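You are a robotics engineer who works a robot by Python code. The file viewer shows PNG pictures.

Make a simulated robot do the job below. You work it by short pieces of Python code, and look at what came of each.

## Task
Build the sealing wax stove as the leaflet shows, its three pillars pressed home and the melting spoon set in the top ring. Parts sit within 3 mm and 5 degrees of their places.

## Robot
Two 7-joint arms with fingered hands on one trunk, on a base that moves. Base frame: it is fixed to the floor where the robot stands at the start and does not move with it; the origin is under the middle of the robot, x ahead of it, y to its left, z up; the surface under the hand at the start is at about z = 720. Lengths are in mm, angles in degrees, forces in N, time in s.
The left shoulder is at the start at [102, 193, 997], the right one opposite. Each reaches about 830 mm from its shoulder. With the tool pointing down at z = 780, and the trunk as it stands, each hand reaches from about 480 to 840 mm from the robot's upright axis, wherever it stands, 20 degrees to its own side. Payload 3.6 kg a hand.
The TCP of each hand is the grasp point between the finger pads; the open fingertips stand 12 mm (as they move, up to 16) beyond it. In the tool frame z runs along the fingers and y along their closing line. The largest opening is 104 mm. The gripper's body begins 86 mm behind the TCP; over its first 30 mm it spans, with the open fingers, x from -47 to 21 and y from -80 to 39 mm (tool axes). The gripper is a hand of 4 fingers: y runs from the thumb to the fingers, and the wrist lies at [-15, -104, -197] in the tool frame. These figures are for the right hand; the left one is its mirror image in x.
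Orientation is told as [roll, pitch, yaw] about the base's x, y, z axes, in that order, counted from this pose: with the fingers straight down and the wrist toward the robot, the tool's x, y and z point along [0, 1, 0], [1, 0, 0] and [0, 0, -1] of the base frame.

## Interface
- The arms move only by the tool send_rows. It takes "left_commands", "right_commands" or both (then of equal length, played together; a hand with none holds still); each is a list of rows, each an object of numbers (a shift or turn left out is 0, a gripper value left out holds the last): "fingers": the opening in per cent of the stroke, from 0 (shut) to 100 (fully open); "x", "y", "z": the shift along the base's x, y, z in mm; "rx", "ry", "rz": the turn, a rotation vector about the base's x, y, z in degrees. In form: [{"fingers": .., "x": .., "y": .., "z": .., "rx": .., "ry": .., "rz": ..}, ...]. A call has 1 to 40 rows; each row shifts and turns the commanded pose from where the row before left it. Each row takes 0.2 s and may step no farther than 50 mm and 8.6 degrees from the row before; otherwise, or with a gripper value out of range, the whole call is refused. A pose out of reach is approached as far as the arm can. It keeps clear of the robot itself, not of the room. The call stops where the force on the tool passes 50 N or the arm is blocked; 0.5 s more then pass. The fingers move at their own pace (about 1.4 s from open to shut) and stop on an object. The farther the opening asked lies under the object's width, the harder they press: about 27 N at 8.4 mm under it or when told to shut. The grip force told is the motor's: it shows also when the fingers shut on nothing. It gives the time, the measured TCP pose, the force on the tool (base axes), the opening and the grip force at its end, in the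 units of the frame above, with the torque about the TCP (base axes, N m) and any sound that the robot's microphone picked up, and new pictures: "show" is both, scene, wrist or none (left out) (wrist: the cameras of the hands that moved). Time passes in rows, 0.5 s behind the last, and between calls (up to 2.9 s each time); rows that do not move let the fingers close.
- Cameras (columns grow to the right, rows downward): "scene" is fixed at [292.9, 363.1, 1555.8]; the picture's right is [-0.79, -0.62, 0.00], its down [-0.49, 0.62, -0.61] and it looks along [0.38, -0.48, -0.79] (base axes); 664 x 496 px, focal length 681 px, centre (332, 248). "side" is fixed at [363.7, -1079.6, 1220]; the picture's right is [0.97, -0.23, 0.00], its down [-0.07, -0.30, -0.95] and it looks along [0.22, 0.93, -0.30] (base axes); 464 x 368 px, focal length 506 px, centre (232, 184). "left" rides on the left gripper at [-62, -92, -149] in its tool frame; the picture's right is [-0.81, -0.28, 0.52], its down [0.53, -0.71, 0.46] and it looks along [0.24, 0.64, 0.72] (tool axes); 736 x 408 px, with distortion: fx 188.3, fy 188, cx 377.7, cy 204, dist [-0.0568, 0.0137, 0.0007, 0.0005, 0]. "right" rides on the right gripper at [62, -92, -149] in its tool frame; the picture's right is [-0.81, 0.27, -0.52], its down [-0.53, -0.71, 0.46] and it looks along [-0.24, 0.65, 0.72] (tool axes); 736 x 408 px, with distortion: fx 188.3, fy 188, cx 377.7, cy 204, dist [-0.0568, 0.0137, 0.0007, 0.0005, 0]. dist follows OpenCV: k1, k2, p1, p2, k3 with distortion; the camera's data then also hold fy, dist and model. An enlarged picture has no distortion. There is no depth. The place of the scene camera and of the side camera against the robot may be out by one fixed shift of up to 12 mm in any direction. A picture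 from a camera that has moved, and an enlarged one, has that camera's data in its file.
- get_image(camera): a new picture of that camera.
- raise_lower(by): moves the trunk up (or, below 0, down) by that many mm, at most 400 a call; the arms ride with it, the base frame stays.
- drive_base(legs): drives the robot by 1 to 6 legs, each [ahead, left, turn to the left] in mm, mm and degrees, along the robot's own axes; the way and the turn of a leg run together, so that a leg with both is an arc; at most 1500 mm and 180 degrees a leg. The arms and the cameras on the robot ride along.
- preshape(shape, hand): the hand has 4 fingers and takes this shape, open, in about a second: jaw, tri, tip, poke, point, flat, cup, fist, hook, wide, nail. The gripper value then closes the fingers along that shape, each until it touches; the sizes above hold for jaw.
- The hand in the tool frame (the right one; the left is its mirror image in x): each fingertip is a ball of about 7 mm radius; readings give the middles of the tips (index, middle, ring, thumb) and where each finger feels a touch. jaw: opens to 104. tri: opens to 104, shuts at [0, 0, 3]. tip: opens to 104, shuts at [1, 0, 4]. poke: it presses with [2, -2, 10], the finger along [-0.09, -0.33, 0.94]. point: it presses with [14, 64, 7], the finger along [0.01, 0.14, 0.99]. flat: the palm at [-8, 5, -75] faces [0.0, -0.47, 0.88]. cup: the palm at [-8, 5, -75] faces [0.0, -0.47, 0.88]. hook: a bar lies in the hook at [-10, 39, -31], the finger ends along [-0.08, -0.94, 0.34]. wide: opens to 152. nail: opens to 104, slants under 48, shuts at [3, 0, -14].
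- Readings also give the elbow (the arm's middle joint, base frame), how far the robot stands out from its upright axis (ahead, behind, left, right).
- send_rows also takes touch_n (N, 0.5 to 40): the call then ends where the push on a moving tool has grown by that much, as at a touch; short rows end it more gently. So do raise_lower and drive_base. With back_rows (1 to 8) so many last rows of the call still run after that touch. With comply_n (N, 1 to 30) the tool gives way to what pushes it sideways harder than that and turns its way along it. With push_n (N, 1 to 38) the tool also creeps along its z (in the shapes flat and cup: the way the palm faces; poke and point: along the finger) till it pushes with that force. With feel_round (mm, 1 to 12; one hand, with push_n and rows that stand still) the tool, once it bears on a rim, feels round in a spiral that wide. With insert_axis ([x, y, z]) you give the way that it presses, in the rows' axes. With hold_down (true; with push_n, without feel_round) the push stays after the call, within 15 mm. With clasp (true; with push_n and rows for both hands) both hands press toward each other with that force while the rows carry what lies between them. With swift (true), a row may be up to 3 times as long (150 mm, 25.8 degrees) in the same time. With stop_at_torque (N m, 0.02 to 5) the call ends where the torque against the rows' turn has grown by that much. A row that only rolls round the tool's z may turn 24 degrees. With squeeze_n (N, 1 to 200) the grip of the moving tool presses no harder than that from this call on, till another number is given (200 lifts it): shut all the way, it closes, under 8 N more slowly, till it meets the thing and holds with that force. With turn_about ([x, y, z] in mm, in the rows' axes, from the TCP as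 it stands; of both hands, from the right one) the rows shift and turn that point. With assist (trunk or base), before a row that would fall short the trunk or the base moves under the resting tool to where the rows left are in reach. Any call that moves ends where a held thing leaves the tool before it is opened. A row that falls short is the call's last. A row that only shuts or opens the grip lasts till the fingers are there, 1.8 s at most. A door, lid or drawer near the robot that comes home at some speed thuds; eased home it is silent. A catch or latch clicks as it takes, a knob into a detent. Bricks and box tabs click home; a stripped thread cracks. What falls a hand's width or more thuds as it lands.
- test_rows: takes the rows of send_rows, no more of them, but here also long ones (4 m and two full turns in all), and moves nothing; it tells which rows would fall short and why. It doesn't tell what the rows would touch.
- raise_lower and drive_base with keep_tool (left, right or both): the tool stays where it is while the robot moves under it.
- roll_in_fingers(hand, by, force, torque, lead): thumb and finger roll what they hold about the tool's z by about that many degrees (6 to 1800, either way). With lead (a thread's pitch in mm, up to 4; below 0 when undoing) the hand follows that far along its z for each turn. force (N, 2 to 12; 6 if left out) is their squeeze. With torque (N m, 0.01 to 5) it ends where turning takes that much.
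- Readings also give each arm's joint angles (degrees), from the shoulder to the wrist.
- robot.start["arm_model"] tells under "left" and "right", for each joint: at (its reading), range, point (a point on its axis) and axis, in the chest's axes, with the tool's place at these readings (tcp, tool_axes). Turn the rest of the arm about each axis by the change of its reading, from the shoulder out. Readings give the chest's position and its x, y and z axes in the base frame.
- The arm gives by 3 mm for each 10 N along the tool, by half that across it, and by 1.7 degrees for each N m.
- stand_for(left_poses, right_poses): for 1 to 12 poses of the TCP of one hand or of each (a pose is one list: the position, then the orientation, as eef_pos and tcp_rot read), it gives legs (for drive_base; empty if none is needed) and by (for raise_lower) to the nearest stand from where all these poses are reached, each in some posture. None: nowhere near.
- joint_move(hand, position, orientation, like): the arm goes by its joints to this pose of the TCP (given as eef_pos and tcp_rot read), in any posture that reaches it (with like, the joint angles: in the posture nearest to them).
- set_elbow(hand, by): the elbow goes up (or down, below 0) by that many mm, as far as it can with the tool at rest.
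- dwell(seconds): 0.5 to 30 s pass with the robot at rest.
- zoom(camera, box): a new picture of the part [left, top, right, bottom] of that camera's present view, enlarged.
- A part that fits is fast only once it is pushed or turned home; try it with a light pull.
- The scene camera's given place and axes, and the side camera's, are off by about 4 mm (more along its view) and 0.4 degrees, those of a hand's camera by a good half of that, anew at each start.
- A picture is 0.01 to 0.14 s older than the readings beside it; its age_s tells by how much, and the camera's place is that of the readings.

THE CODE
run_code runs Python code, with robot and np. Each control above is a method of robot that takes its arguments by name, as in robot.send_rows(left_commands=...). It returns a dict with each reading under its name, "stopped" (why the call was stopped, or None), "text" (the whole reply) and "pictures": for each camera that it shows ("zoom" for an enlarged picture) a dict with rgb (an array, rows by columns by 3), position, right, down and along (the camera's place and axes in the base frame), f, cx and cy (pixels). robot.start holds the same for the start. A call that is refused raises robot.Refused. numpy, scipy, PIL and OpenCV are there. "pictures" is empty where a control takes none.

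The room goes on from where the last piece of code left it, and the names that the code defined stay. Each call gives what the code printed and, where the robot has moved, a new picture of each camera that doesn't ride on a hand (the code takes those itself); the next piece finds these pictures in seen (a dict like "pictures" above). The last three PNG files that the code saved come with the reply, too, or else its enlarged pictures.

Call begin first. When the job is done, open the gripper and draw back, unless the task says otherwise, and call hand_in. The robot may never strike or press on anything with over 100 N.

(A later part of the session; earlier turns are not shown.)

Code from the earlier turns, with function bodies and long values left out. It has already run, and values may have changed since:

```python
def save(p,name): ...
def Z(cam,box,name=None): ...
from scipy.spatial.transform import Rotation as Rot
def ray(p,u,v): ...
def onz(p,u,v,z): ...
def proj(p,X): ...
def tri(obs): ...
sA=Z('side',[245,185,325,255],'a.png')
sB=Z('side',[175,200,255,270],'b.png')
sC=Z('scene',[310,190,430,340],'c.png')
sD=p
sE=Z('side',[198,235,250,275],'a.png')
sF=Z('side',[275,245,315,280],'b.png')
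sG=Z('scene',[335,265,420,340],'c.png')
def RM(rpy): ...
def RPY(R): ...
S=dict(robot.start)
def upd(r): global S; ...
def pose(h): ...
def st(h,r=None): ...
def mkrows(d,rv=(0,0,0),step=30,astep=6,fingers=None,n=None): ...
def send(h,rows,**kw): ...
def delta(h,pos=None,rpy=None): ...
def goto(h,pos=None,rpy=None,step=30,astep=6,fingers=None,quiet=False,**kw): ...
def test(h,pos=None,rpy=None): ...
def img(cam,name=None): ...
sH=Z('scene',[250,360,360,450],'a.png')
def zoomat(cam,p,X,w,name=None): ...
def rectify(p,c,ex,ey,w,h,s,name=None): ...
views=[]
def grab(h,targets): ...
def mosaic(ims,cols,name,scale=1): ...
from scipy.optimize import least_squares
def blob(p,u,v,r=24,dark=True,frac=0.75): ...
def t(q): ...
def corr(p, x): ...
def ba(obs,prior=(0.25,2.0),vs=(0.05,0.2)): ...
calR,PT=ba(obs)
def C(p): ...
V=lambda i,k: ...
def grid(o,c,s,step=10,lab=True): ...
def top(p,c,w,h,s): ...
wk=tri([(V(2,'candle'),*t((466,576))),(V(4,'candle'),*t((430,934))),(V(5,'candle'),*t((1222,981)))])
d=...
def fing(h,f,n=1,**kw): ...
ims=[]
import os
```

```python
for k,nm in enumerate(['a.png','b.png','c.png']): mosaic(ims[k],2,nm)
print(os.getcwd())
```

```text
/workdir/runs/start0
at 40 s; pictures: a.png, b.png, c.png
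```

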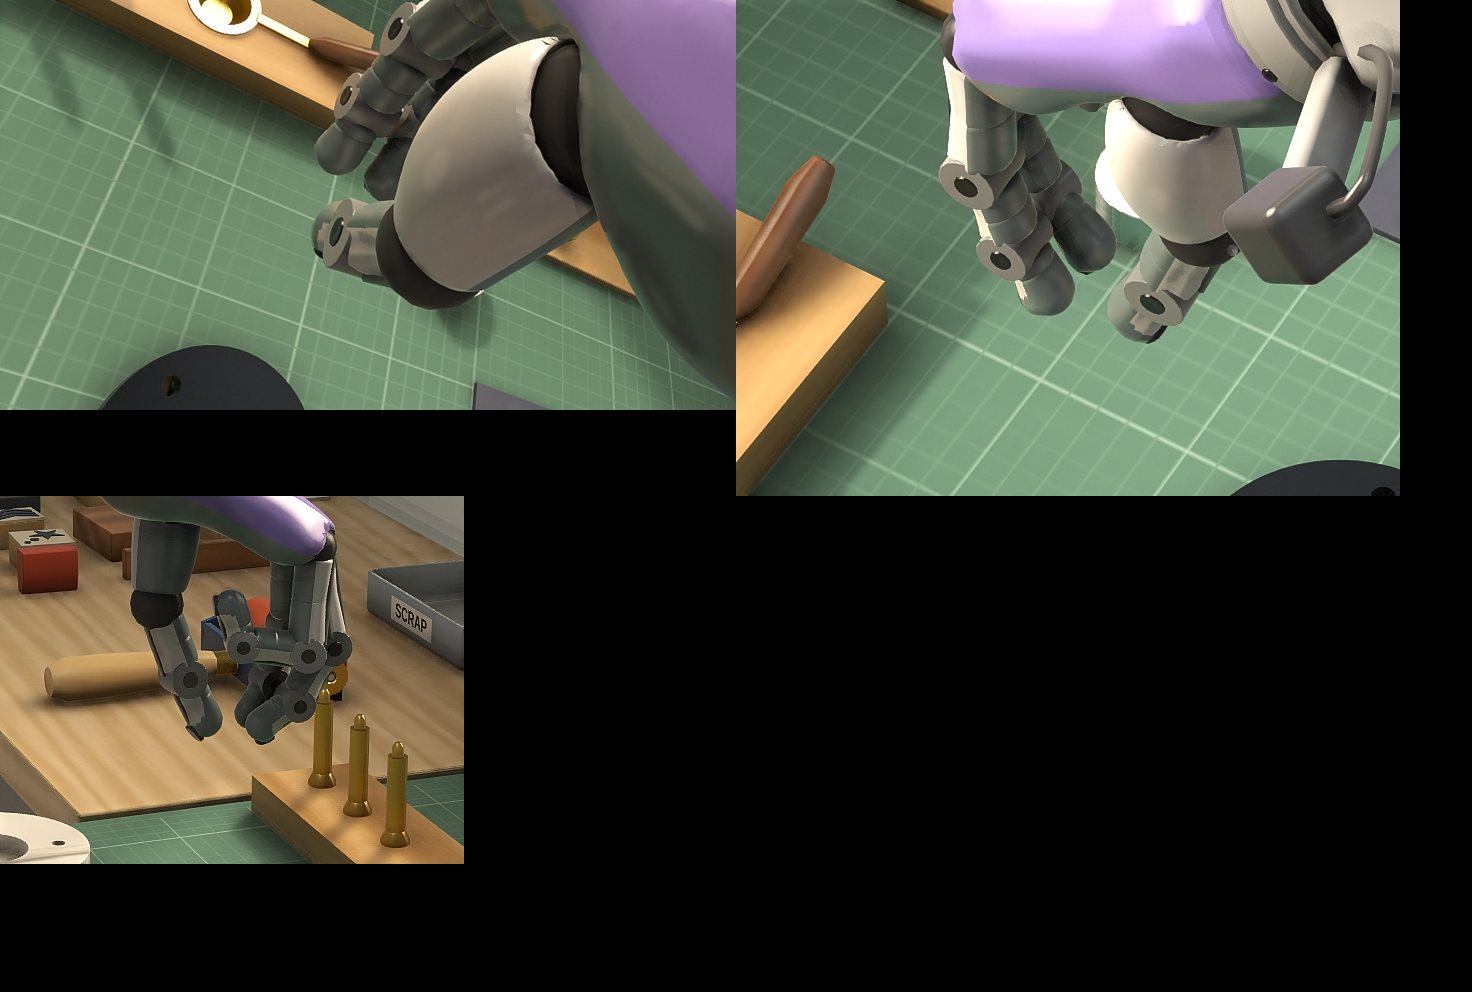

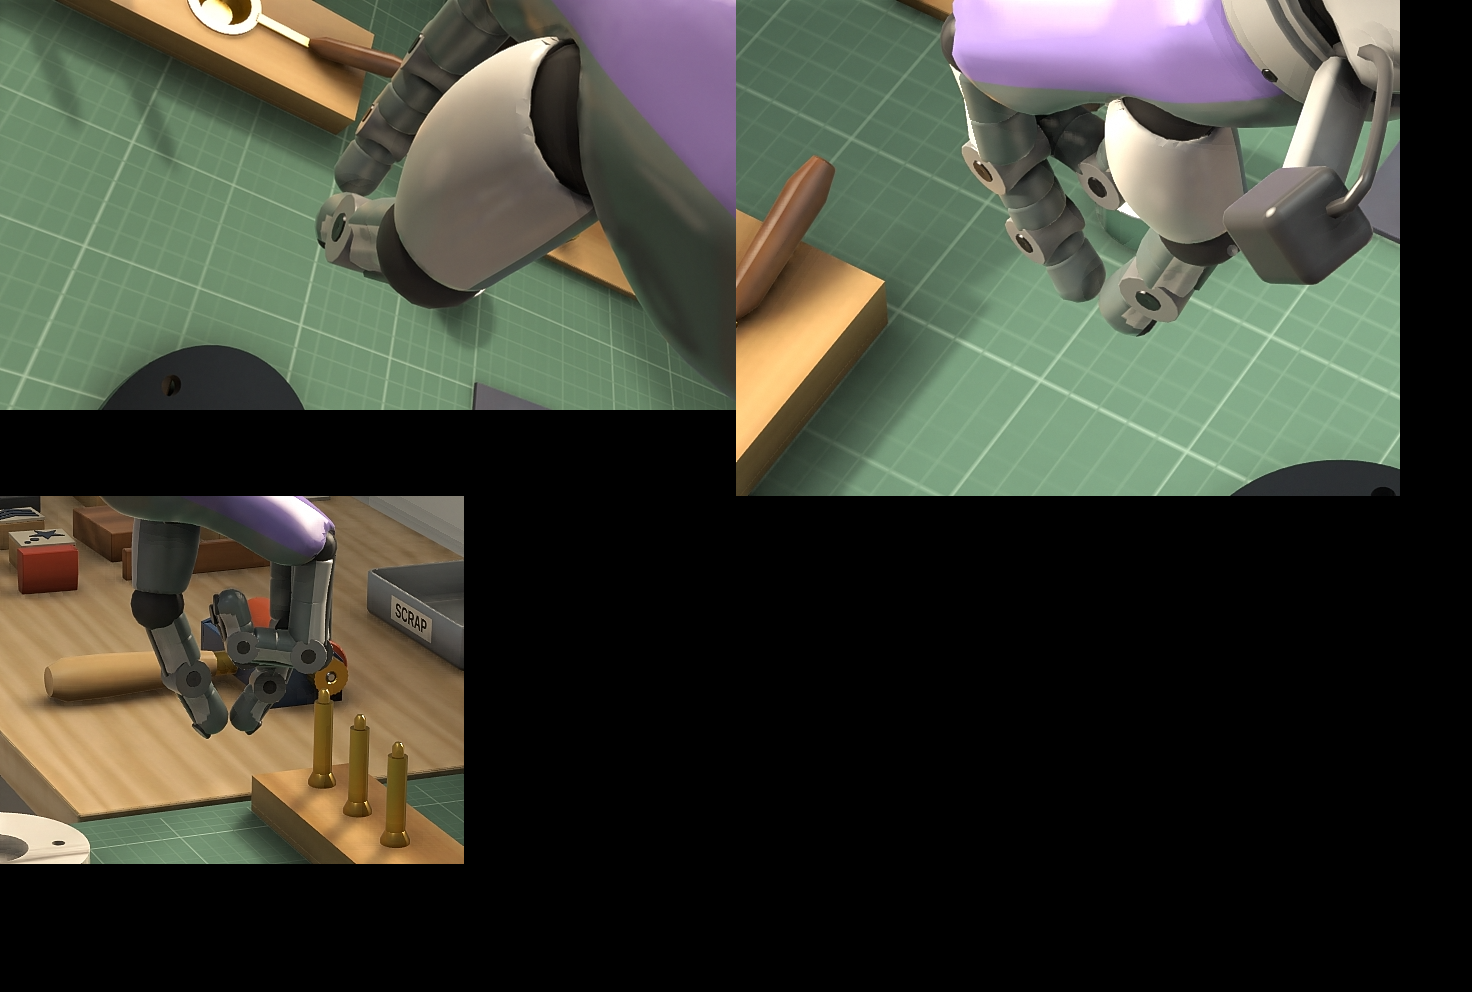

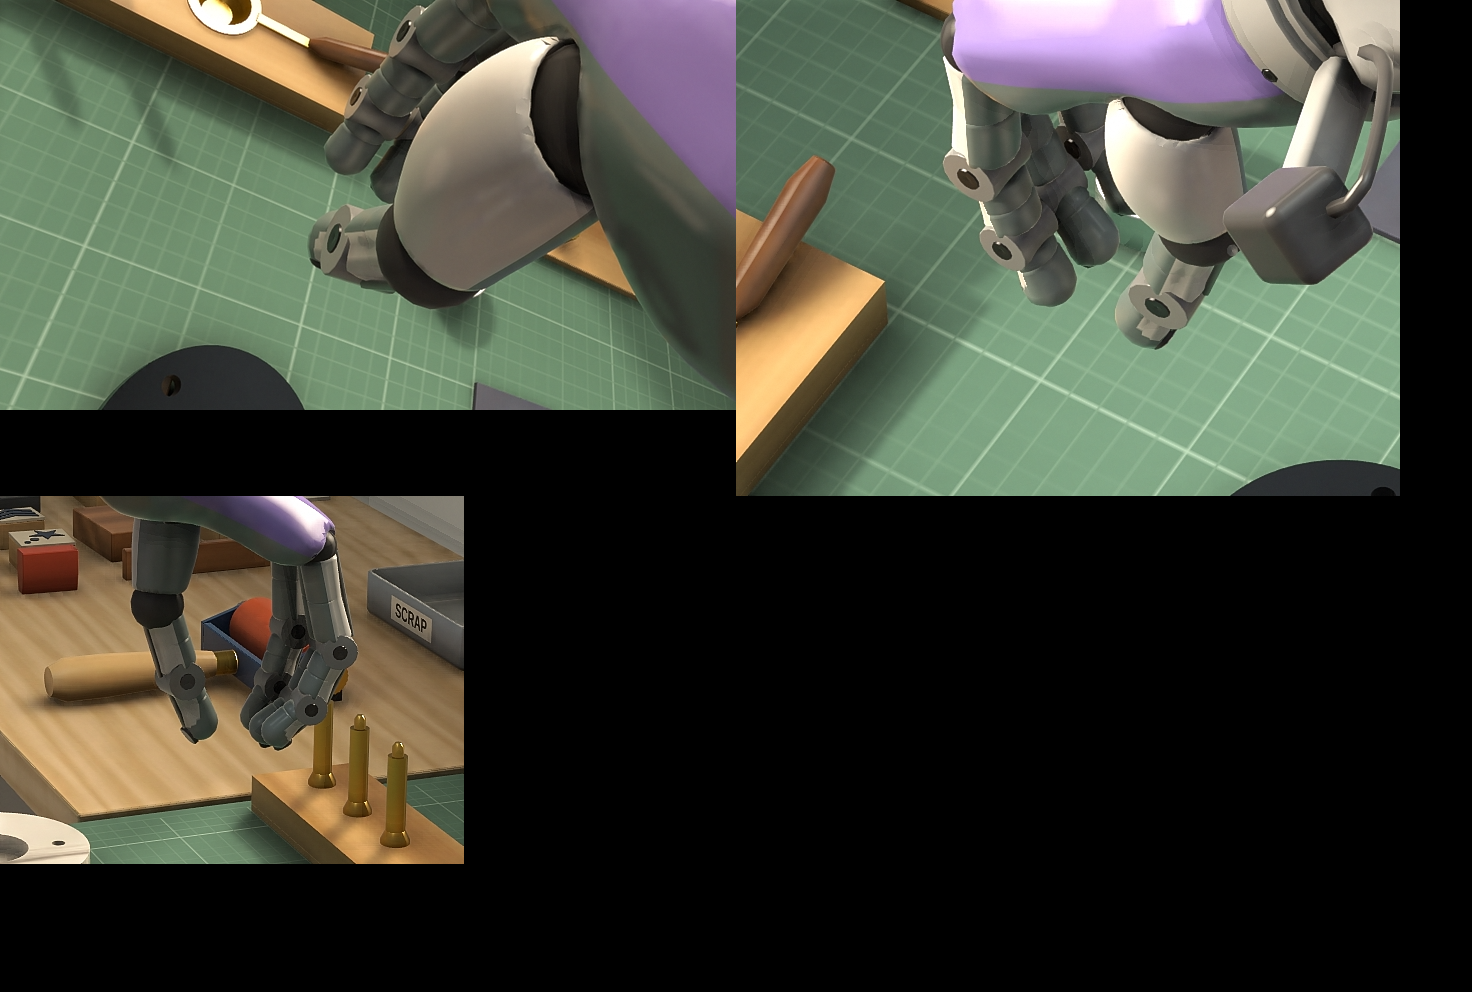

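```python
upd(robot.preshape(shape='tri',hand='right'))
fing('right',45);fing('right',45,3)
goto('right',[665,10,745],[0,0,0])
print(S['right_fingertips'])
r=send('right',mkrows([0,0,-25],step=1.0),touch_n=2.5);print(r['text'])
p=img('right');a=zoomat('right',p,pose('right')[0],200,'a.png')
b=zoomat('side',seen['side'],pose('right')[0],80,'b.png')
send('right',mkrows([0,0,40],step=10));st('right')
```

```text
right t 44.8 pos [665.4, 9.9, 745.2] rot [0.1, 0.0, 0.3] F [-1.1, -0.1, -0.2] T [0.0, -0.01, -0.03] w 47.1 gf 0.0 stop None
[[8.7, 30.7, 3.7], [-8.7, 30.7, 3.5], [-25.1, -7.6, -55.0], [0.3, -31.4, 3.4]]
time: 48.5
left_eef_pos: [480.2, 388.6, 951.3]
left_tcp_rot: [-0.1, 0.1, 0.1]
left_ft_force: [-0.7, 0.4, 1.0]
left_ft_torque: [0.0, 0.01, -0.01]
left_grip_width: 103.9
left_gripper_force: 0.0
left_shape: jaw
left_fingertips: [[-6.1, 57.9, 2.4], [11.2, 58.8, 4.5], [28.3, 60.1, -0.4], [-0.1, -59.1, 2.7]]
left_joint angles: [96.4, 85.9, -27.2, 113.9, 84.2, -86.3, 25.7]
left_elbow: [146.2, 504.6, 1000.5]
right_eef_pos: [666.5, 11.1, 731.7]
right_tcp_rot: [0.2, -0.1, 0.3]
right_ft_force: [-0.4, 0.2, 0.6]
right_ft_torque: [0.02, 0.03, 0.01]
right_grip_width: 47.1
right_gripper_force: 0.2
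right_shape: tri
right_fingertips: [[8.7, 30.7, 3.7], [-8.7, 30.7, 3.5], [-25.1, -7.6, -55.0], [0.3, -31.4, 3.4]]
right_joint angles: [124.2, 15.2, -97.2, 78.5, -127.7, 67.1, -106.5]
right_elbow: [407.2, -245.6, 973.6]
right joints allow a turn about the tool's z of: [70.0, -40.0]
trunk travel left (down, up): [-226.0, 310.0]
robot x, y, heading: [2.6, -0.0, -0.1]
stands out: [732.0, 294.0, 568.0, 314.0]
chest position: [85.7, 0.5, 1011.8]
chest axes: [[0.788, 0.0, -0.6157], [0.0, 1.0, 0.0], [0.6157, 0.0, 0.788]]
stopped in row 16 (right hand): the force on the tool changed by as much as was asked; the commanded pose now lies on the row's line, as far along as the tool got
right t 49.7 pos [666.1, 10.2, 771.3] rot [0.2, -0.1, 0.4] F [-0.3, 0.3, 0.8] T [0.02, -0.04, -0.01] w 47.1 gf 0.1 stop None
at 50 s; pictures: scene, side, a.png, b.png
```

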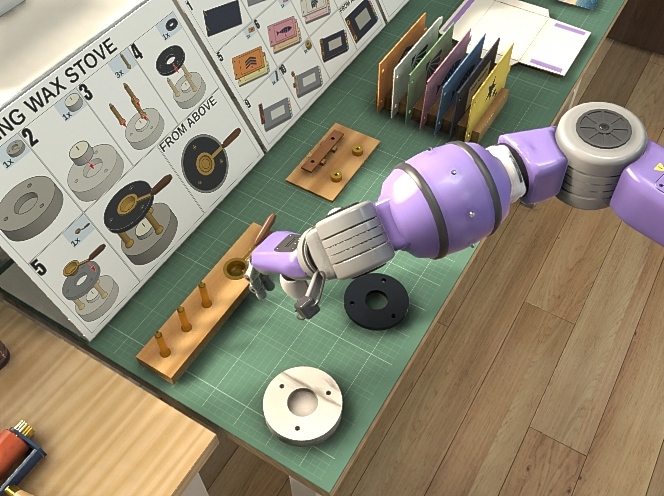

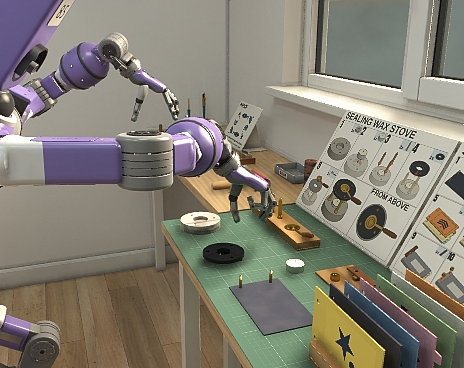

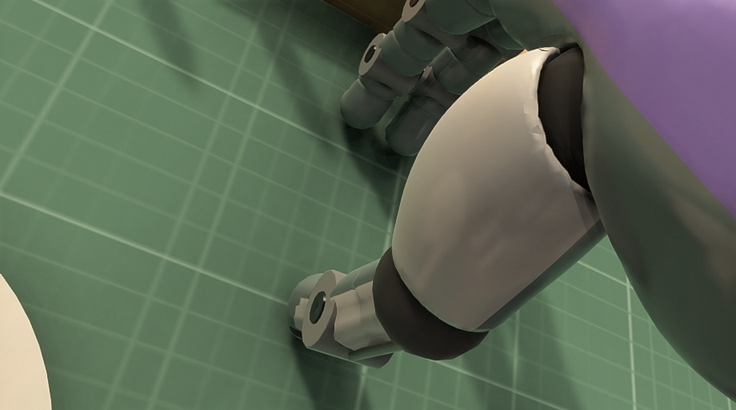

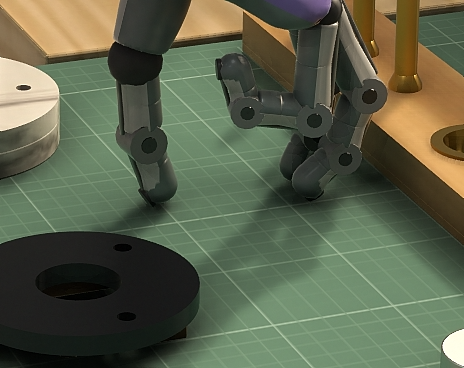

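```python
Cm=np.array([views[0]['full'][k] for k in('right','down','along')])
calR=calR.copy();calR[3:]+=Cm@np.array([0,0,2.2])
for k in PT: PT[k]=PT[k]+[0,0,2.2]
print(calR,PT)
def calfix(obs,prior=(0.4,10)):
    def f(x): return np.r_[np.concatenate([(proj(corr(p,x),PT[n])[0]-[u,v])*(np.linalg.norm(PT[n]-p['position'])/p['f'])/0.3 for p,n,u,v in obs]),x[:3]/prior[0],x[3:]/prior[1]]
    s=least_squares(f,np.zeros(6));print(s.x,np.round(s.fun[:-6]*0.3,2));return s.x
oS=[(sH,'b0',*blob(sH,204,144)),(sH,'b2',*blob(sH,461,181)),(sH,'b1',*blob(sH,290,376)),(sG,'r0',163,252),(sG,'r1',373,101),(sG,'r2',437,335),(sD,'p0',171,346),(sD,'p1',229,279),(sD,'p2',285,216)]
calS=calfix(oS)
oD=[(sB,'b1',110,79),(sB,'b0',227,94),(sB,'b2',128,125),(sE,'r0',296,99),(sE,'r1',302,205),(sE,'r2',85,152),(sA,'p0',132,15),(sA,'p1',168,41),(sA,'p2',208,69)]
calD=calfix(oD)
CAL={'right':calR,'scene':calS,'side':calD,'left':np.zeros(6)}
def ZA(cam,X,wmm,name=None):
    # enlarged, corrected picture about the point X
    p=corr(img(cam),CAL[cam]);dep=(np.array(X)-p['position'])@p['along']
    W=p['rgb'].shape[1];w=max(W/6,min(W*.6,wmm*p['f']/dep))
    q=corr(zoomat(cam,p,X,w),CAL[cam])
    if name: save(q,name)
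    return q
print(tri([(corr(sC,calS),232,91),(corr(sF,calD),234,189)]))
send('right',mkrows([0,0,40],step=20))
goto('right',[714.5,-176.3,800],[0,0,15],fingers=50)
goto('right',[714.5,-176.3,760],[0,0,15],step=10)
cand=np.array([714.7,-176.3,735.])
a=ZA('right',cand,140,'a.png');b=ZA('scene',cand,120,'b.png');c_=ZA('side',cand,120,'c.png')
print(S['right_fingertips'])
```

```text
[ 0.02  0.04  0.05  0.72  0.27 -3.28] {'b0': array([596.89,  97.04, 742.09]), 'b1': array([545.01, 128.12, 742.2 ]), 'b2': array([543.98,  67.65, 741.96]), 'p0': array([750.32, 154.5 , 793.53]), 'p1': array([756.03, 110.01, 793.22]), 'p2': array([761.57,  65.46, 792.93]), 'r0': array([604.01, -61.8 , 735.85]), 'r1': array([ 591.67, -121.1 ,  735.48]), 'r2': array([546.54, -81.09, 735.18])}
[-0.56 -0.38  0.14 -4.73 -4.57 12.15] [ 0.24 -0.07 -0.08 -0.05  0.03 -0.31  0.15  0.19  0.01  0.12  0.    0.14
  0.07  0.11 -0.    0.08 -0.42 -0.21]
[ 0.12  0.17 -0.29 -1.84  8.27  4.62] [ 0.07  0.11 -0.11 -0.15  0.13  0.15 -0.21 -0.37 -0.06 -0.15  0.1   0.34
 -0.35 -0.41  0.36  0.08  0.08  0.39]
(array([ 714.56, -175.68,  734.8 ]), [0.51, 0.51])
right t 52.4 pos [713.2, -177.1, 798.5] rot [0.0, 0.1, 14.7] F [0.0, 0.4, 1.1] T [0.02, -0.03, 0.0] w 51.0 gf 0.0 stop None
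right t 53.5 pos [715.6, -175.8, 761.1] rot [-0.2, 0.0, 15.2] F [0.5, 0.6, 0.6] T [0.0, 0.04, 0.01] w 51.0 gf 0.2 stop None
[[8.7, 33.1, 3.4], [-8.9, 33.3, 3.3], [-25.1, -7.6, -55.0], [0.1, -33.5, 3.2]]
at 53 s; pictures: scene, side, a.png, b.png, c.png
```

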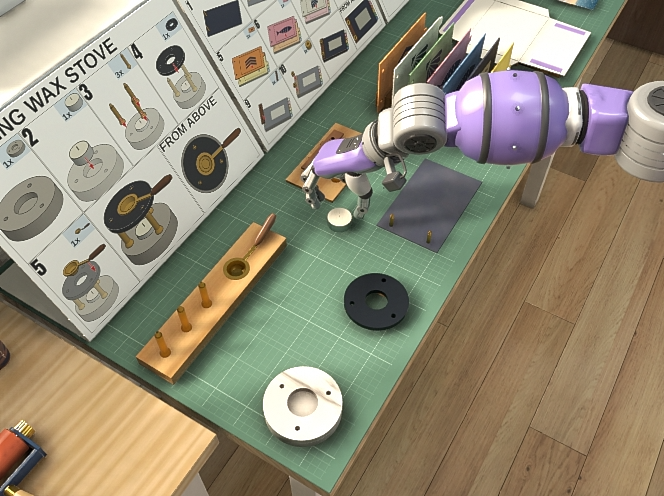

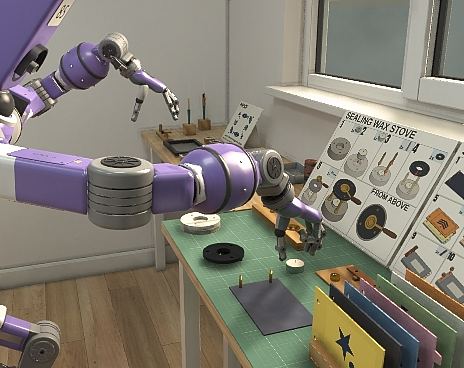

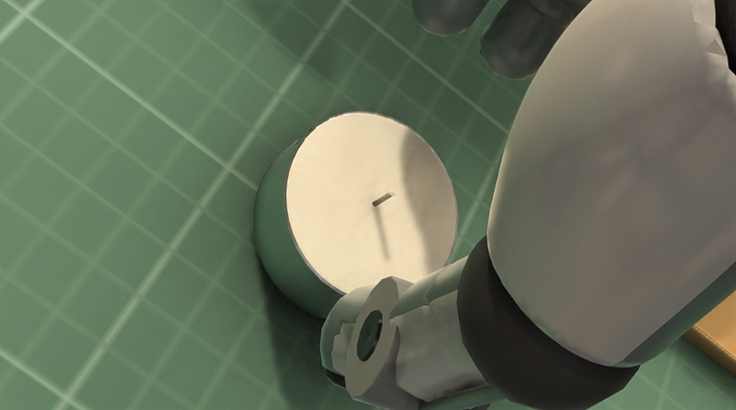

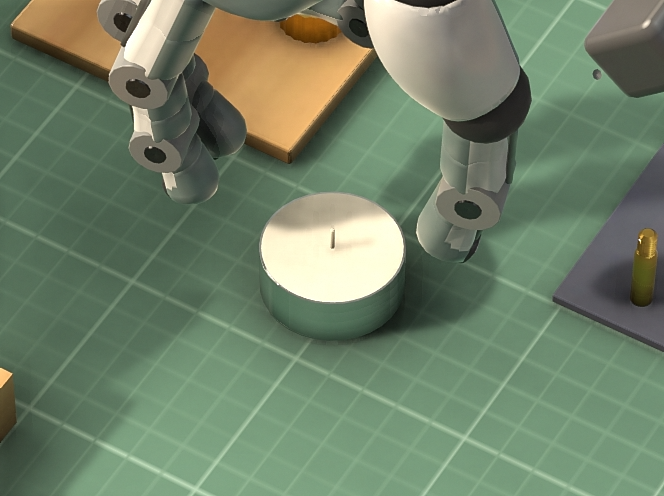

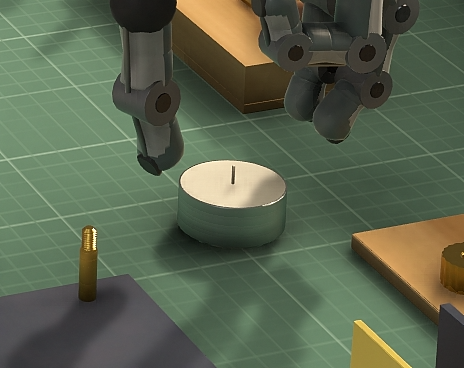

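```python
print(onz(a,375,204,735),onz(b,332,248,735),tri([(b,332,248),(c_,233,184)]),tri([(a,375,204),(b,332,248),(c_,233,184)]))
def fine(h,pos,rpy=None,tol=0.35,it=3,**kw):
    for _ in range(it):
        d,rv=delta(h,pos,rpy)
        if np.abs(d).max()<tol and np.abs(rv).max()<0.25: break
        send(h,mkrows(d*0.9,rv*0.8,step=5)+[{}],**kw)
        if S['stopped']: break
    st(h)
goto('right',[714.3,-176.2,736.3],[0,0,15],step=5,touch_n=5)
fine('right',[714.3,-176.2,736.0],[0,0,15])
r=send('right',[{'fingers':0}]+[{}]*3,squeeze_n=8);st('right');print([l for l in r['text'].split('\n') if 'touch' in l or 'right_fingertips' in l])
a=ZA('right',cand,140,'a.png');b=ZA('scene',cand,120,'b.png');c_=ZA('side',cand,120,'c.png')
```

```text
[ 714.84 -177.33  735.  ] [ 714.85 -175.91  735.  ] (array([ 714.85, -175.87,  735.07]), [0.03, 0.03]) (array([ 714.75, -176.56,  735.18]), [0.73, 0.67, 0.25])
right t 54.9 pos [714.0, -176.1, 736.0] rot [-0.2, 0.0, 15.2] F [-0.2, 0.5, 0.3] T [-0.01, -0.01, 0.02] w 51.0 gf 0.1 stop None
right t 54.9 pos [714.0, -176.1, 736.0] rot [-0.2, 0.0, 15.2] F [-0.2, 0.5, 0.3] T [-0.01, -0.01, 0.02] w 51.0 gf 0.1 stop None
right t 56.7 pos [713.9, -176.2, 736.1] rot [-0.2, 0.0, 15.2] F [-0.2, -0.3, 0.3] T [0.0, -0.05, 0.02] w 31.4 gf 5.3 stop None
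['right_fingertips: [[8.9, 22.4, 4.0], [-8.7, 22.1, 3.3], [-25.2, -6.2, -62.0], [0.2, -25.3, 3.1]]', 'right_touch: [[6.6, 16.7, 3.6], [-7.2, 16.8, 3.7], -, [-0.5, -18.5, 3.4]]']
at 57 s; pictures: scene, side, a.png, b.png, c.png
```

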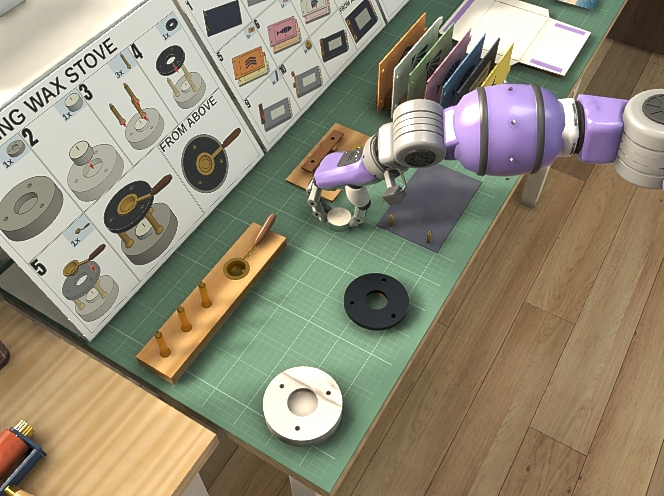

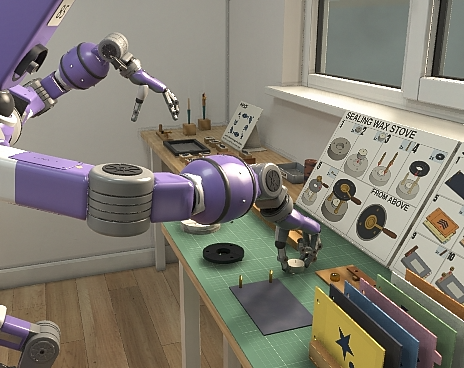

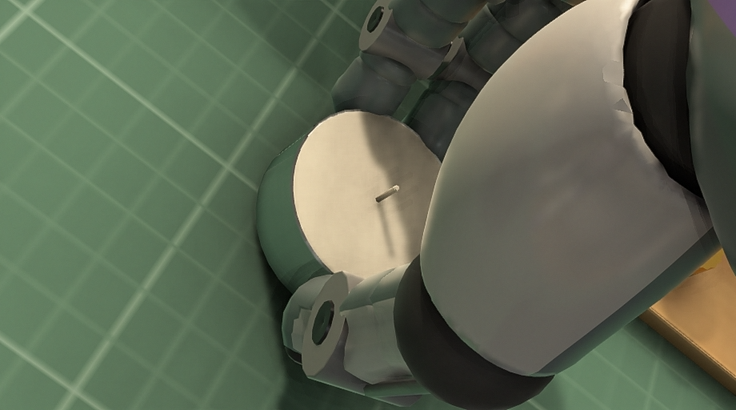

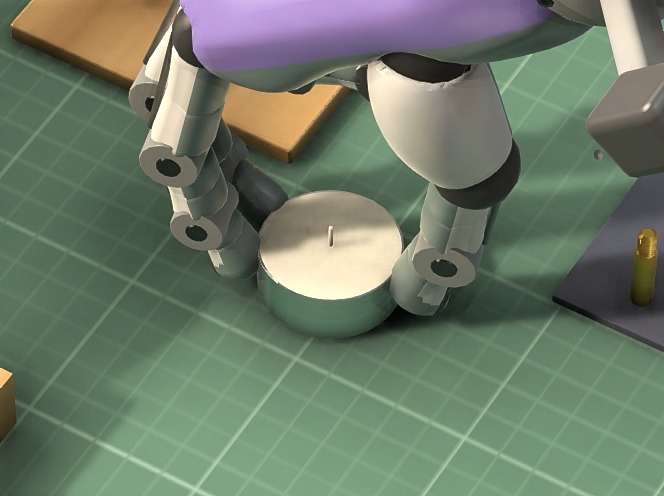

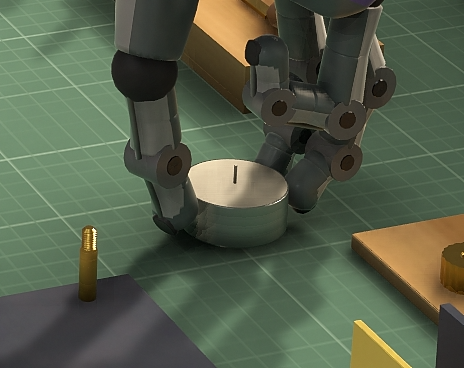

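```python
print(onz(a,378,200,735),tri([(b,331,246),(c_,236,182)]))
send('right',mkrows([0,0,20],step=5));st('right')
send('right',mkrows([0,0,50],step=15))
bc=(PT['b0']+PT['b1']+PT['b2'])/3
goto('right',[bc[0],bc[1],800],[0,0,15],step=20)
goto('right',[bc[0],bc[1],764],[0,0,15],step=8)
fine('right',[bc[0],bc[1],763],[0,0,15])
X=bc+[0,0,8]
a=ZA('right',X,170,'a.png');b=ZA('scene',X,130,'b.png');c_=ZA('side',X,120,'c.png')
```

```text
[ 716.29 -177.22  735.  ] (array([ 715.57, -176.01,  735.65]), [0.39, 0.39])
right t 57.9 pos [713.1, -176.0, 755.5] rot [-0.2, 0.0, 15.2] F [0.2, 0.2, 0.6] T [-0.03, 0.01, 0.0] w 31.4 gf 5.6 stop None
right t 62.6 pos [565.0, 97.6, 801.9] rot [0.4, -0.2, 14.9] F [0.5, 0.7, 0.0] T [0.01, -0.01, 0.0] w 30.2 gf 5.4 stop None
right t 64.0 pos [560.8, 97.5, 762.7] rot [0.0, 0.1, 15.0] F [0.6, 0.3, -0.5] T [-0.01, 0.02, -0.01] w 30.2 gf 5.3 stop None
right t 65.5 pos [562.8, 99.2, 763.6] rot [-0.1, 0.0, 15.0] F [0.3, 0.1, 0.6] T [0.01, -0.02, -0.04] w 30.2 gf 5.5 stop None
at 66 s; pictures: scene, side, a.png, b.png, c.png
```

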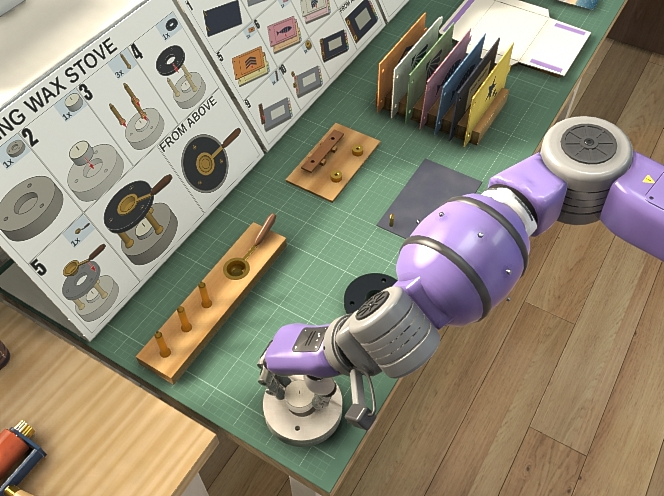

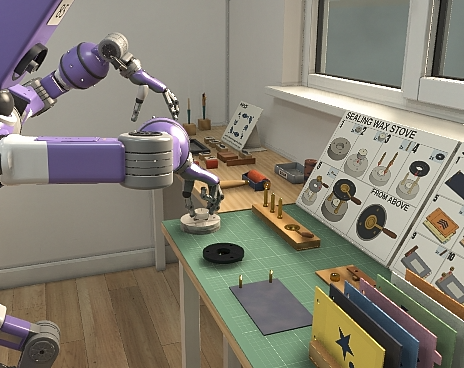

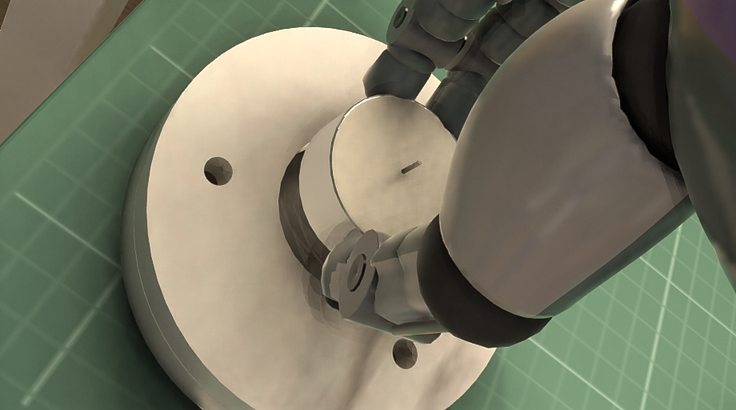

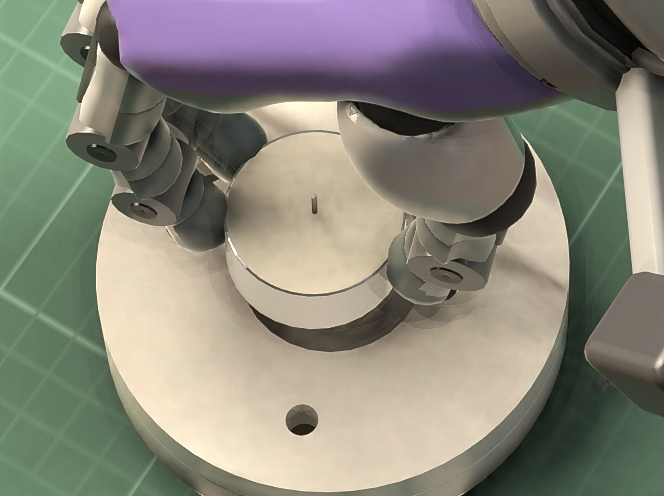

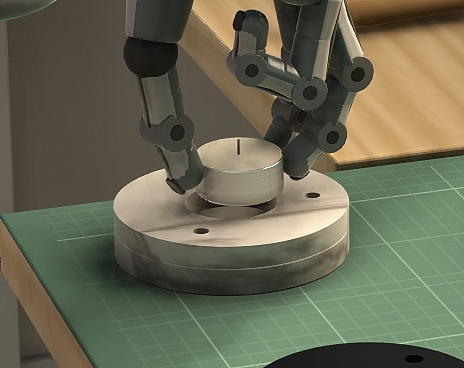

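```python
print('holes',onz(a,218,171,742.1),onz(a,405,354,742.1),onz(b,302,419,742.1),onz(c_,201,231,742.1),onz(c_,312,195,742.1))
print('wick',tri([(a,404,171),(b,315,212),(c_,239,154)]),tri([(b,315,212),(c_,239,154)]))
for d in [(0,0,0),(0,0,0),(0,-1,0),(0,-1,0),(0,-1,0),(0,1,0),(-1,0,0),(-1,0,0),(0,0,0)]:
    send('right',mkrows(d)+[{}]);print(d,S['right_eef_pos'],S['right_tcp_rot'],S['chest position'],S['right_elbow'])
```

```text
holes [544.88 128.07 742.1 ] [543.69  67.58 742.1 ] [544.82 128.19 742.1 ] [543.86  66.8  742.1 ] [596.78  96.85 742.1 ]
wick (array([565.52,  97.84, 762.97]), [0.12, 0.17, 0.06]) (array([565.49,  97.86, 762.91]), [0.11, 0.11])
(0, 0, 0) [562.7, 99.2, 763.6] [-0.1, 0.0, 15.0] [86.2, 0.6, 1012.8] [413.6, -228.1, 986.9]
(0, 0, 0) [562.8, 99.1, 763.5] [-0.1, 0.0, 15.0] [86.2, 0.6, 1012.8] [413.6, -228.1, 986.9]
(0, -1, 0) [563.4, 97.7, 763.7] [-0.1, 0.0, 15.0] [86.2, 0.6, 1012.8] [414.0, -227.3, 987.1]
(0, -1, 0) [562.6, 95.7, 764.1] [-0.1, 0.0, 15.0] [86.2, 0.6, 1012.8] [410.9, -230.6, 990.8]
(0, -1, 0) [562.4, 93.7, 762.8] [-0.1, 0.0, 15.0] [86.2, 0.5, 1012.8] [413.2, -229.5, 989.5]
(0, 1, 0) [561.9, 96.6, 763.0] [-0.1, 0.0, 15.0] [86.2, 0.7, 1012.8] [411.0, -228.5, 992.7]
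(-1, 0, 0) [562.8, 96.4, 762.7] [-0.1, 0.0, 15.0] [86.2, 0.6, 1012.8] [411.0, -228.5, 992.7]
(-1, 0, 0) [560.3, 95.2, 762.7] [-0.1, 0.0, 15.0] [86.2, 0.6, 1012.8] [411.0, -228.5, 992.7]
(0, 0, 0) [560.3, 95.2, 762.6] [-0.1, 0.0, 15.0] [86.2, 0.6, 1012.8] [411.0, -228.5, 992.7]
at 70 s; pictures: scene, side
```

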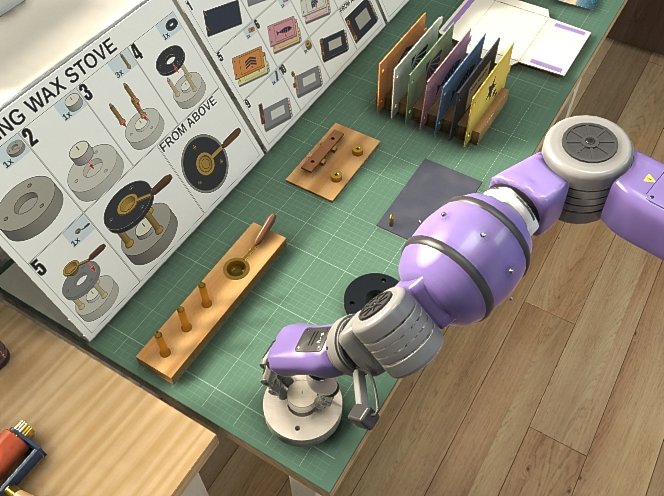

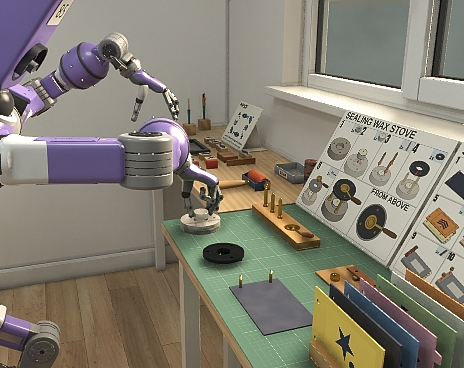

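```python
a0=a
a=ZA('right',X,170,'a.png');b=ZA('scene',X,130,'b.png');c_=ZA('side',X,120,'c.png')
print(a['position']-a0['position'])
def camtcp(h='right'):
    p=img(h);sx=1 if h=='right' else -1
    Cw=np.array([p['right'],p['down'],p['along']],float).T
    p0=robot.start['pictures'][h];C0=np.array([p0['right'],p0['down'],p0['along']],float).T
    Ct=RM(robot.start[h+'_tcp_rot']).T@C0
    R=Cw@np.linalg.inv(Ct)
    return np.array(p['position'])-R@np.array([62*sx,-92,-149.]),RPY(R)
for i in range(3): print(camtcp(),S['right_eef_pos'])
```

```text
[-2.5 -2.2  0.2]
(array([562.45,  95.25, 764.22]), array([-0.18, -0.07, 14.9 ])) [560.3, 95.2, 762.6]
(array([562.45,  95.25, 764.22]), array([-0.18, -0.07, 14.9 ])) [560.3, 95.2, 762.6]
(array([562.45,  95.25, 764.22]), array([-0.18, -0.07, 14.9 ])) [560.3, 95.2, 762.6]
at 70 s; pictures: a.png, b.png, c.png
```

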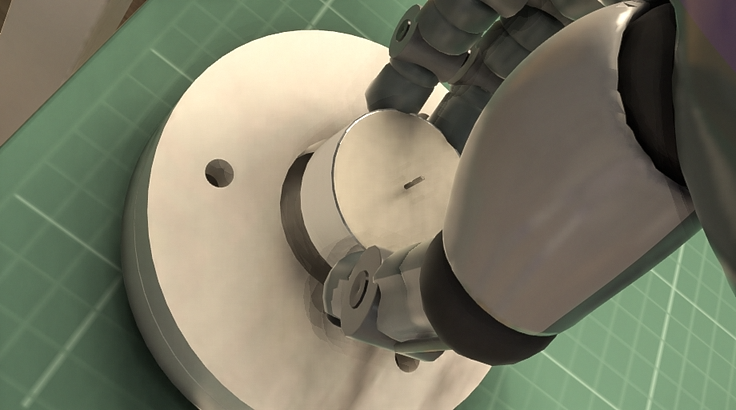

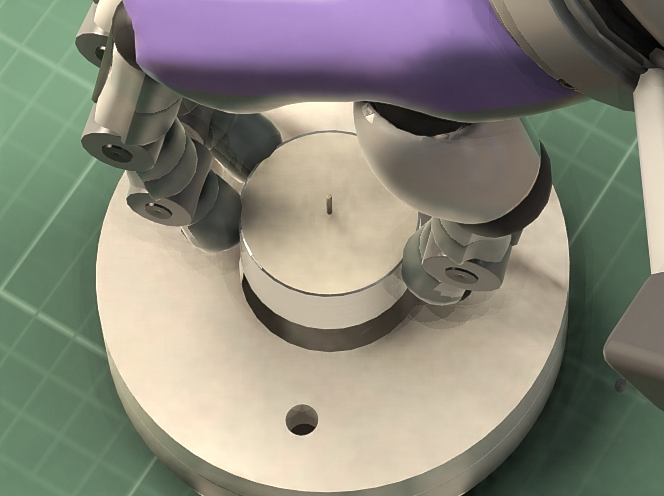

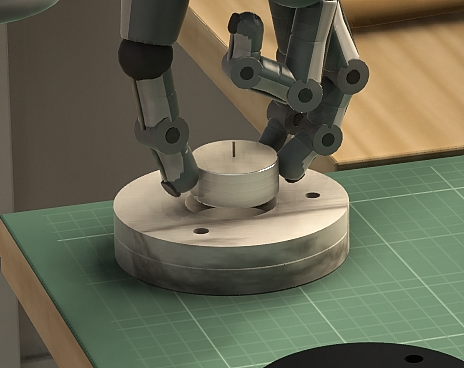

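```python
w,res=tri([(a,406,187),(b,330,212),(c_,234,157)]);print(w,res,tri([(b,330,212),(c_,234,157)]))
# pose filter: commands + noisy readings
EST={'right':[np.array([561.6,95.9,763.2]),RM([-0.1,0,15.0]),0.3**2,0.1**2],'left':[np.array(S['left_eef_pos'],float),RM(S['left_tcp_rot']),0.7**2,0.15**2]}
def pose(h): return EST[h][0].copy(),EST[h][1].copy()
def send(h,rows,**kw):
    old=np.array(S[h+'_eef_pos']);oldr=np.array(S[h+'_tcp_rot'])
    r=upd(robot.send_rows(**{h+'_commands':rows},**kw))
    p,R,v,vr=EST[h];L=0;A=0
    for w_ in rows:
        d=np.array([w_.get(k,0) for k in 'xyz']);rv=np.array([w_.get(k,0) for k in('rx','ry','rz')])
        p=p+d;R=Rot.from_rotvec(rv,degrees=True).as_matrix()@R;L+=np.linalg.norm(d);A+=np.linalg.norm(rv)
    v+=0.05**2+min(0.4,0.002*L+0.01*A)**2;vr+=0.02**2+min(0.1,0.0005*L+0.003*A)**2
    m=np.array(S[h+'_eef_pos'],float);Rm=RM(S[h+'_tcp_rot'])
    if r['stopped'] or any(k in kw for k in('push_n','comply_n','turn_about')) or np.abs(m-p).max()>3.5: v+=25;vr+=1
    if np.abs(m-old).max()>0.25 or v>4:
        K=v/(v+0.7**2);p=p+K*(m-p);v*=1-K
    e=Rot.from_matrix(Rm@R.T).as_rotvec()
    if np.abs(np.array(S[h+'_tcp_rot'])-oldr).max()>0.05 or vr>0.5:
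        K=vr/(vr+0.15**2);R=Rot.from_rotvec(K*e).as_matrix()@R;vr*=1-K
    EST[h]=[p,R,v,vr];return r
def resync(h): EST[h]=[np.array(S[h+'_eef_pos'],float),RM(S[h+'_tcp_rot']),0.7**2,0.15**2]
def st(h,r=None):
    print(h,'t',S['time'],'est',EST[h][0].round(1),RPY(EST[h][1]).round(1),'read',S[h+'_eef_pos'],'F',S[h+'_ft_force'],'T',S[h+'_ft_torque'],'w',S[h+'_grip_width'],'gf',S[h+'_gripper_force'],'stop',S.get('stopped'))
def extra(r): print([l for l in r['text'].split('\n') if any(k in l for k in('touch','sound','heard','click','thud','stopped','felt','mean','sank','sink'))])
def mv(h,d,step=10,**kw):
    r=send(h,mkrows(d,step=step),**kw);st(h);return r
d=bc-w;d[2]=-3.5
mv('right',d,step=2)
a=ZA('right',X,170,'a.png');b=ZA('scene',X,130,'b.png');c_=ZA('side',X,120,'c.png')
```

```text
[563.1   95.69 762.64] [0.22, 0.19, 0.05] (array([563.06,  95.83, 762.54]), [0.03, 0.03])
right t 70.9 est [560.2  97.7 759.7] [-0.1  0.  15. ] read [558.6, 97.0, 759.8] F [-0.1, 0.3, 0.6] T [0.04, 0.01, 0.0] w 30.2 gf 5.8 stop None
at 71 s; pictures: scene, side, a.png, b.png, c.png
```

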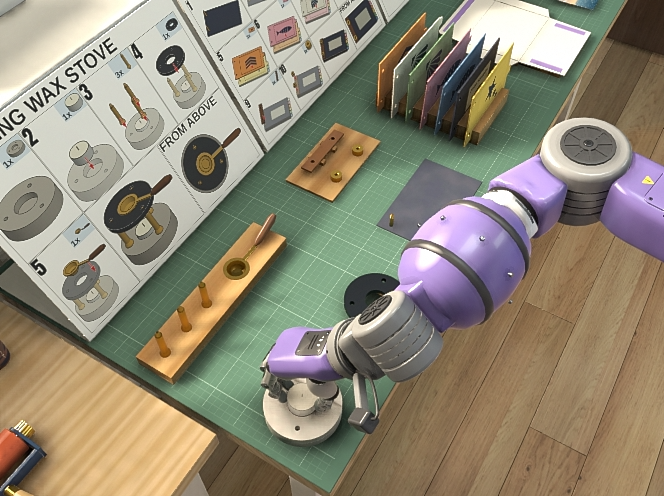

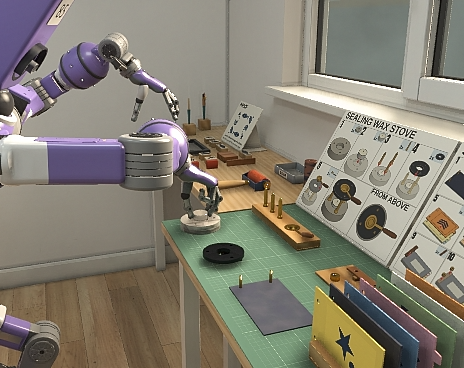

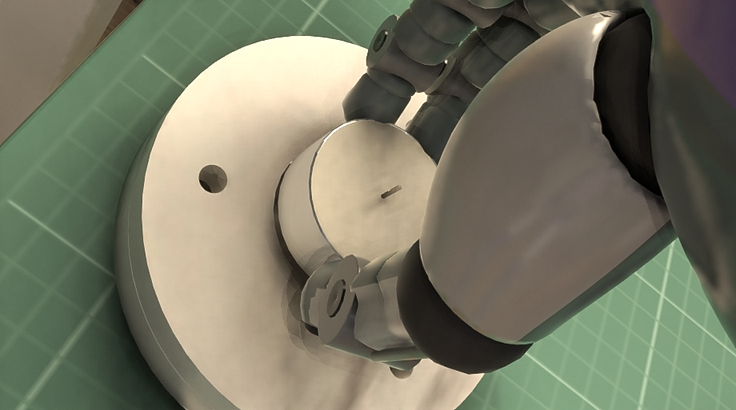

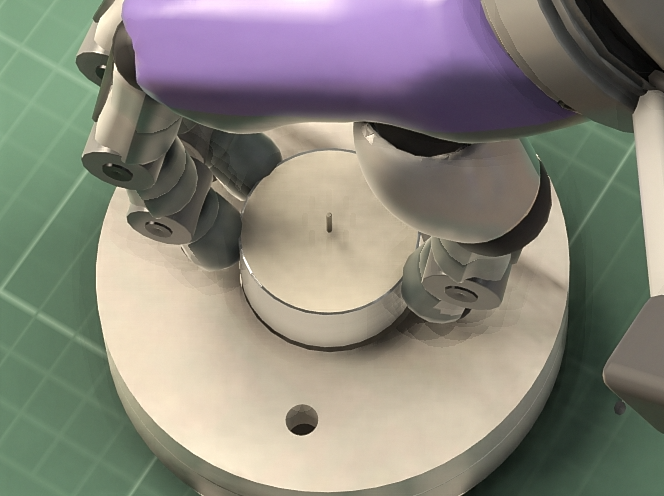

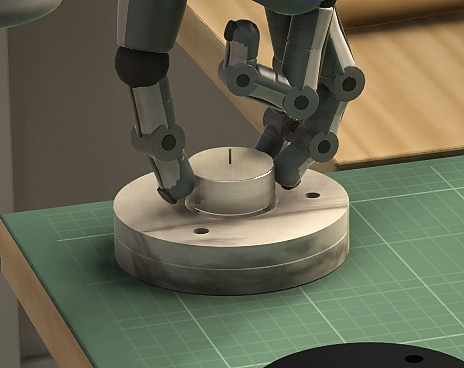

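```python
w,res=tri([(a,383,196),(b,329,230),(c_,230,163)]);print(w,res,bc)
d=bc-w;d[2]=0
if np.linalg.norm(d)>0.2: mv('right',d)
r=mv('right',[0,0,-8],step=0.5,touch_n=2.5);extra(r)
a=ZA('right',X,170,'a.png');b=ZA('scene',X,130,'b.png');c_=ZA('side',X,120,'c.png')
```

```text
[561.28  97.6  758.79] [1.14, 0.6, 0.62] [561.96  97.61 742.08]
right t 71.4 est [560.8  97.6 759.7] [-0.1  0.  15. ] read [560.8, 97.0, 759.7] F [0.1, 0.0, -0.2] T [0.01, 0.03, 0.0] w 30.2 gf 5.5 stop None
right t 74.6 est [559.3  97.4 754.6] [-0.1  0.  15. ] read [559.3, 97.4, 754.7] F [0.3, -0.1, 0.5] T [-0.01, 0.01, 0.01] w 30.4 gf 7.6 stop stopped in row 14 (right hand): the force on the tool changed by as much as was asked; the commanded pose now lies on the row's line, as far along as the tool got
['right_touch: [[8.2, 18.0, 5.3], [-6.8, 16.6, 4.2], -, [0.0, -19.2, 3.2]]', "stopped in row 14 (right hand): the force on the tool changed by as much as was asked; the commanded pose now lies on the row's line, as far along as the tool got"]
at 75 s; pictures: scene, side, a.png, b.png, c.png
```

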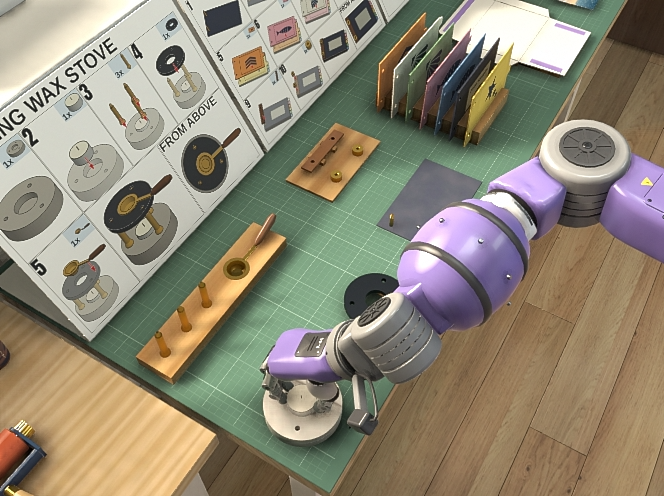

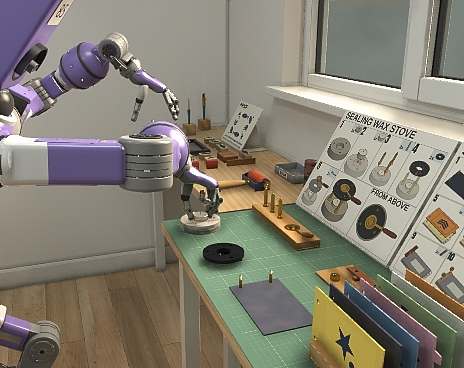

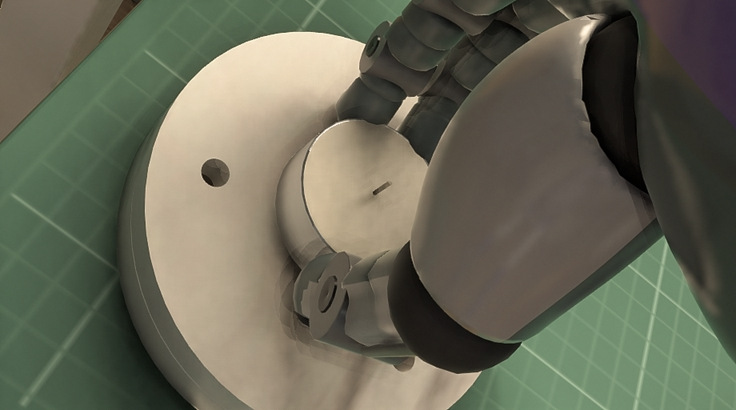

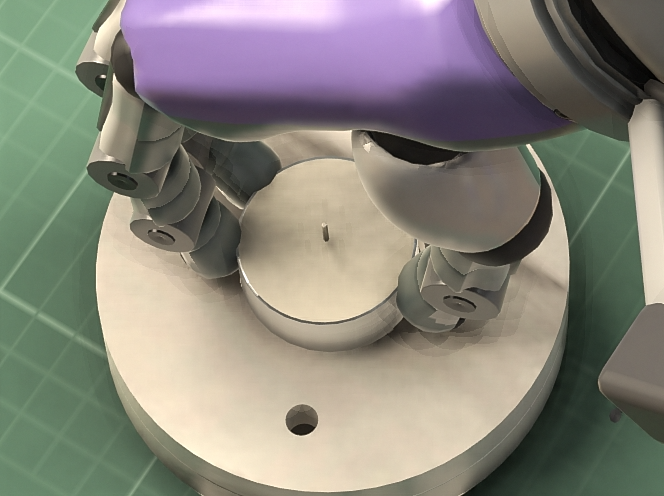

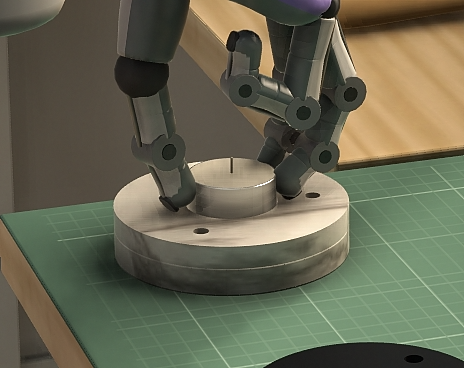

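```python
r=send('right',[{'fingers':42}]+[{}]*3);st('right');extra(r)
mv('right',[0,0,12],step=4)
mv('right',[0,-40,50],step=15)
a=ZA('right',X,170,'a.png');b=ZA('scene',X,130,'b.png');c_=ZA('side',X,120,'c.png')
```

```text
right t 76.4 est [559.3  97.4 754.6] [-0.1  0.  15. ] read [559.4, 97.3, 754.7] F [0.0, 0.5, 0.2] T [0.02, -0.03, 0.02] w 42.6 gf 0.0 stop None
['left_mean force: [0.04, -0.02, -0.13]', 'right_mean force: [-0.21, -0.22, -0.02]']
right t 77.3 est [559.8  98.4 766. ] [-0.1  0.  15. ] read [560.3, 99.5, 765.3] F [-1.0, -0.3, 0.7] T [0.0, -0.03, 0.02] w 42.6 gf 0.0 stop None
right t 78.8 est [560.1  58.1 816.2] [ 0.2  0.  15.1] read [560.6, 57.5, 816.6] F [0.1, 1.2, 0.0] T [-0.02, 0.04, 0.01] w 42.6 gf 0.1 stop None
at 79 s; pictures: scene, side, a.png, b.png, c.png
```

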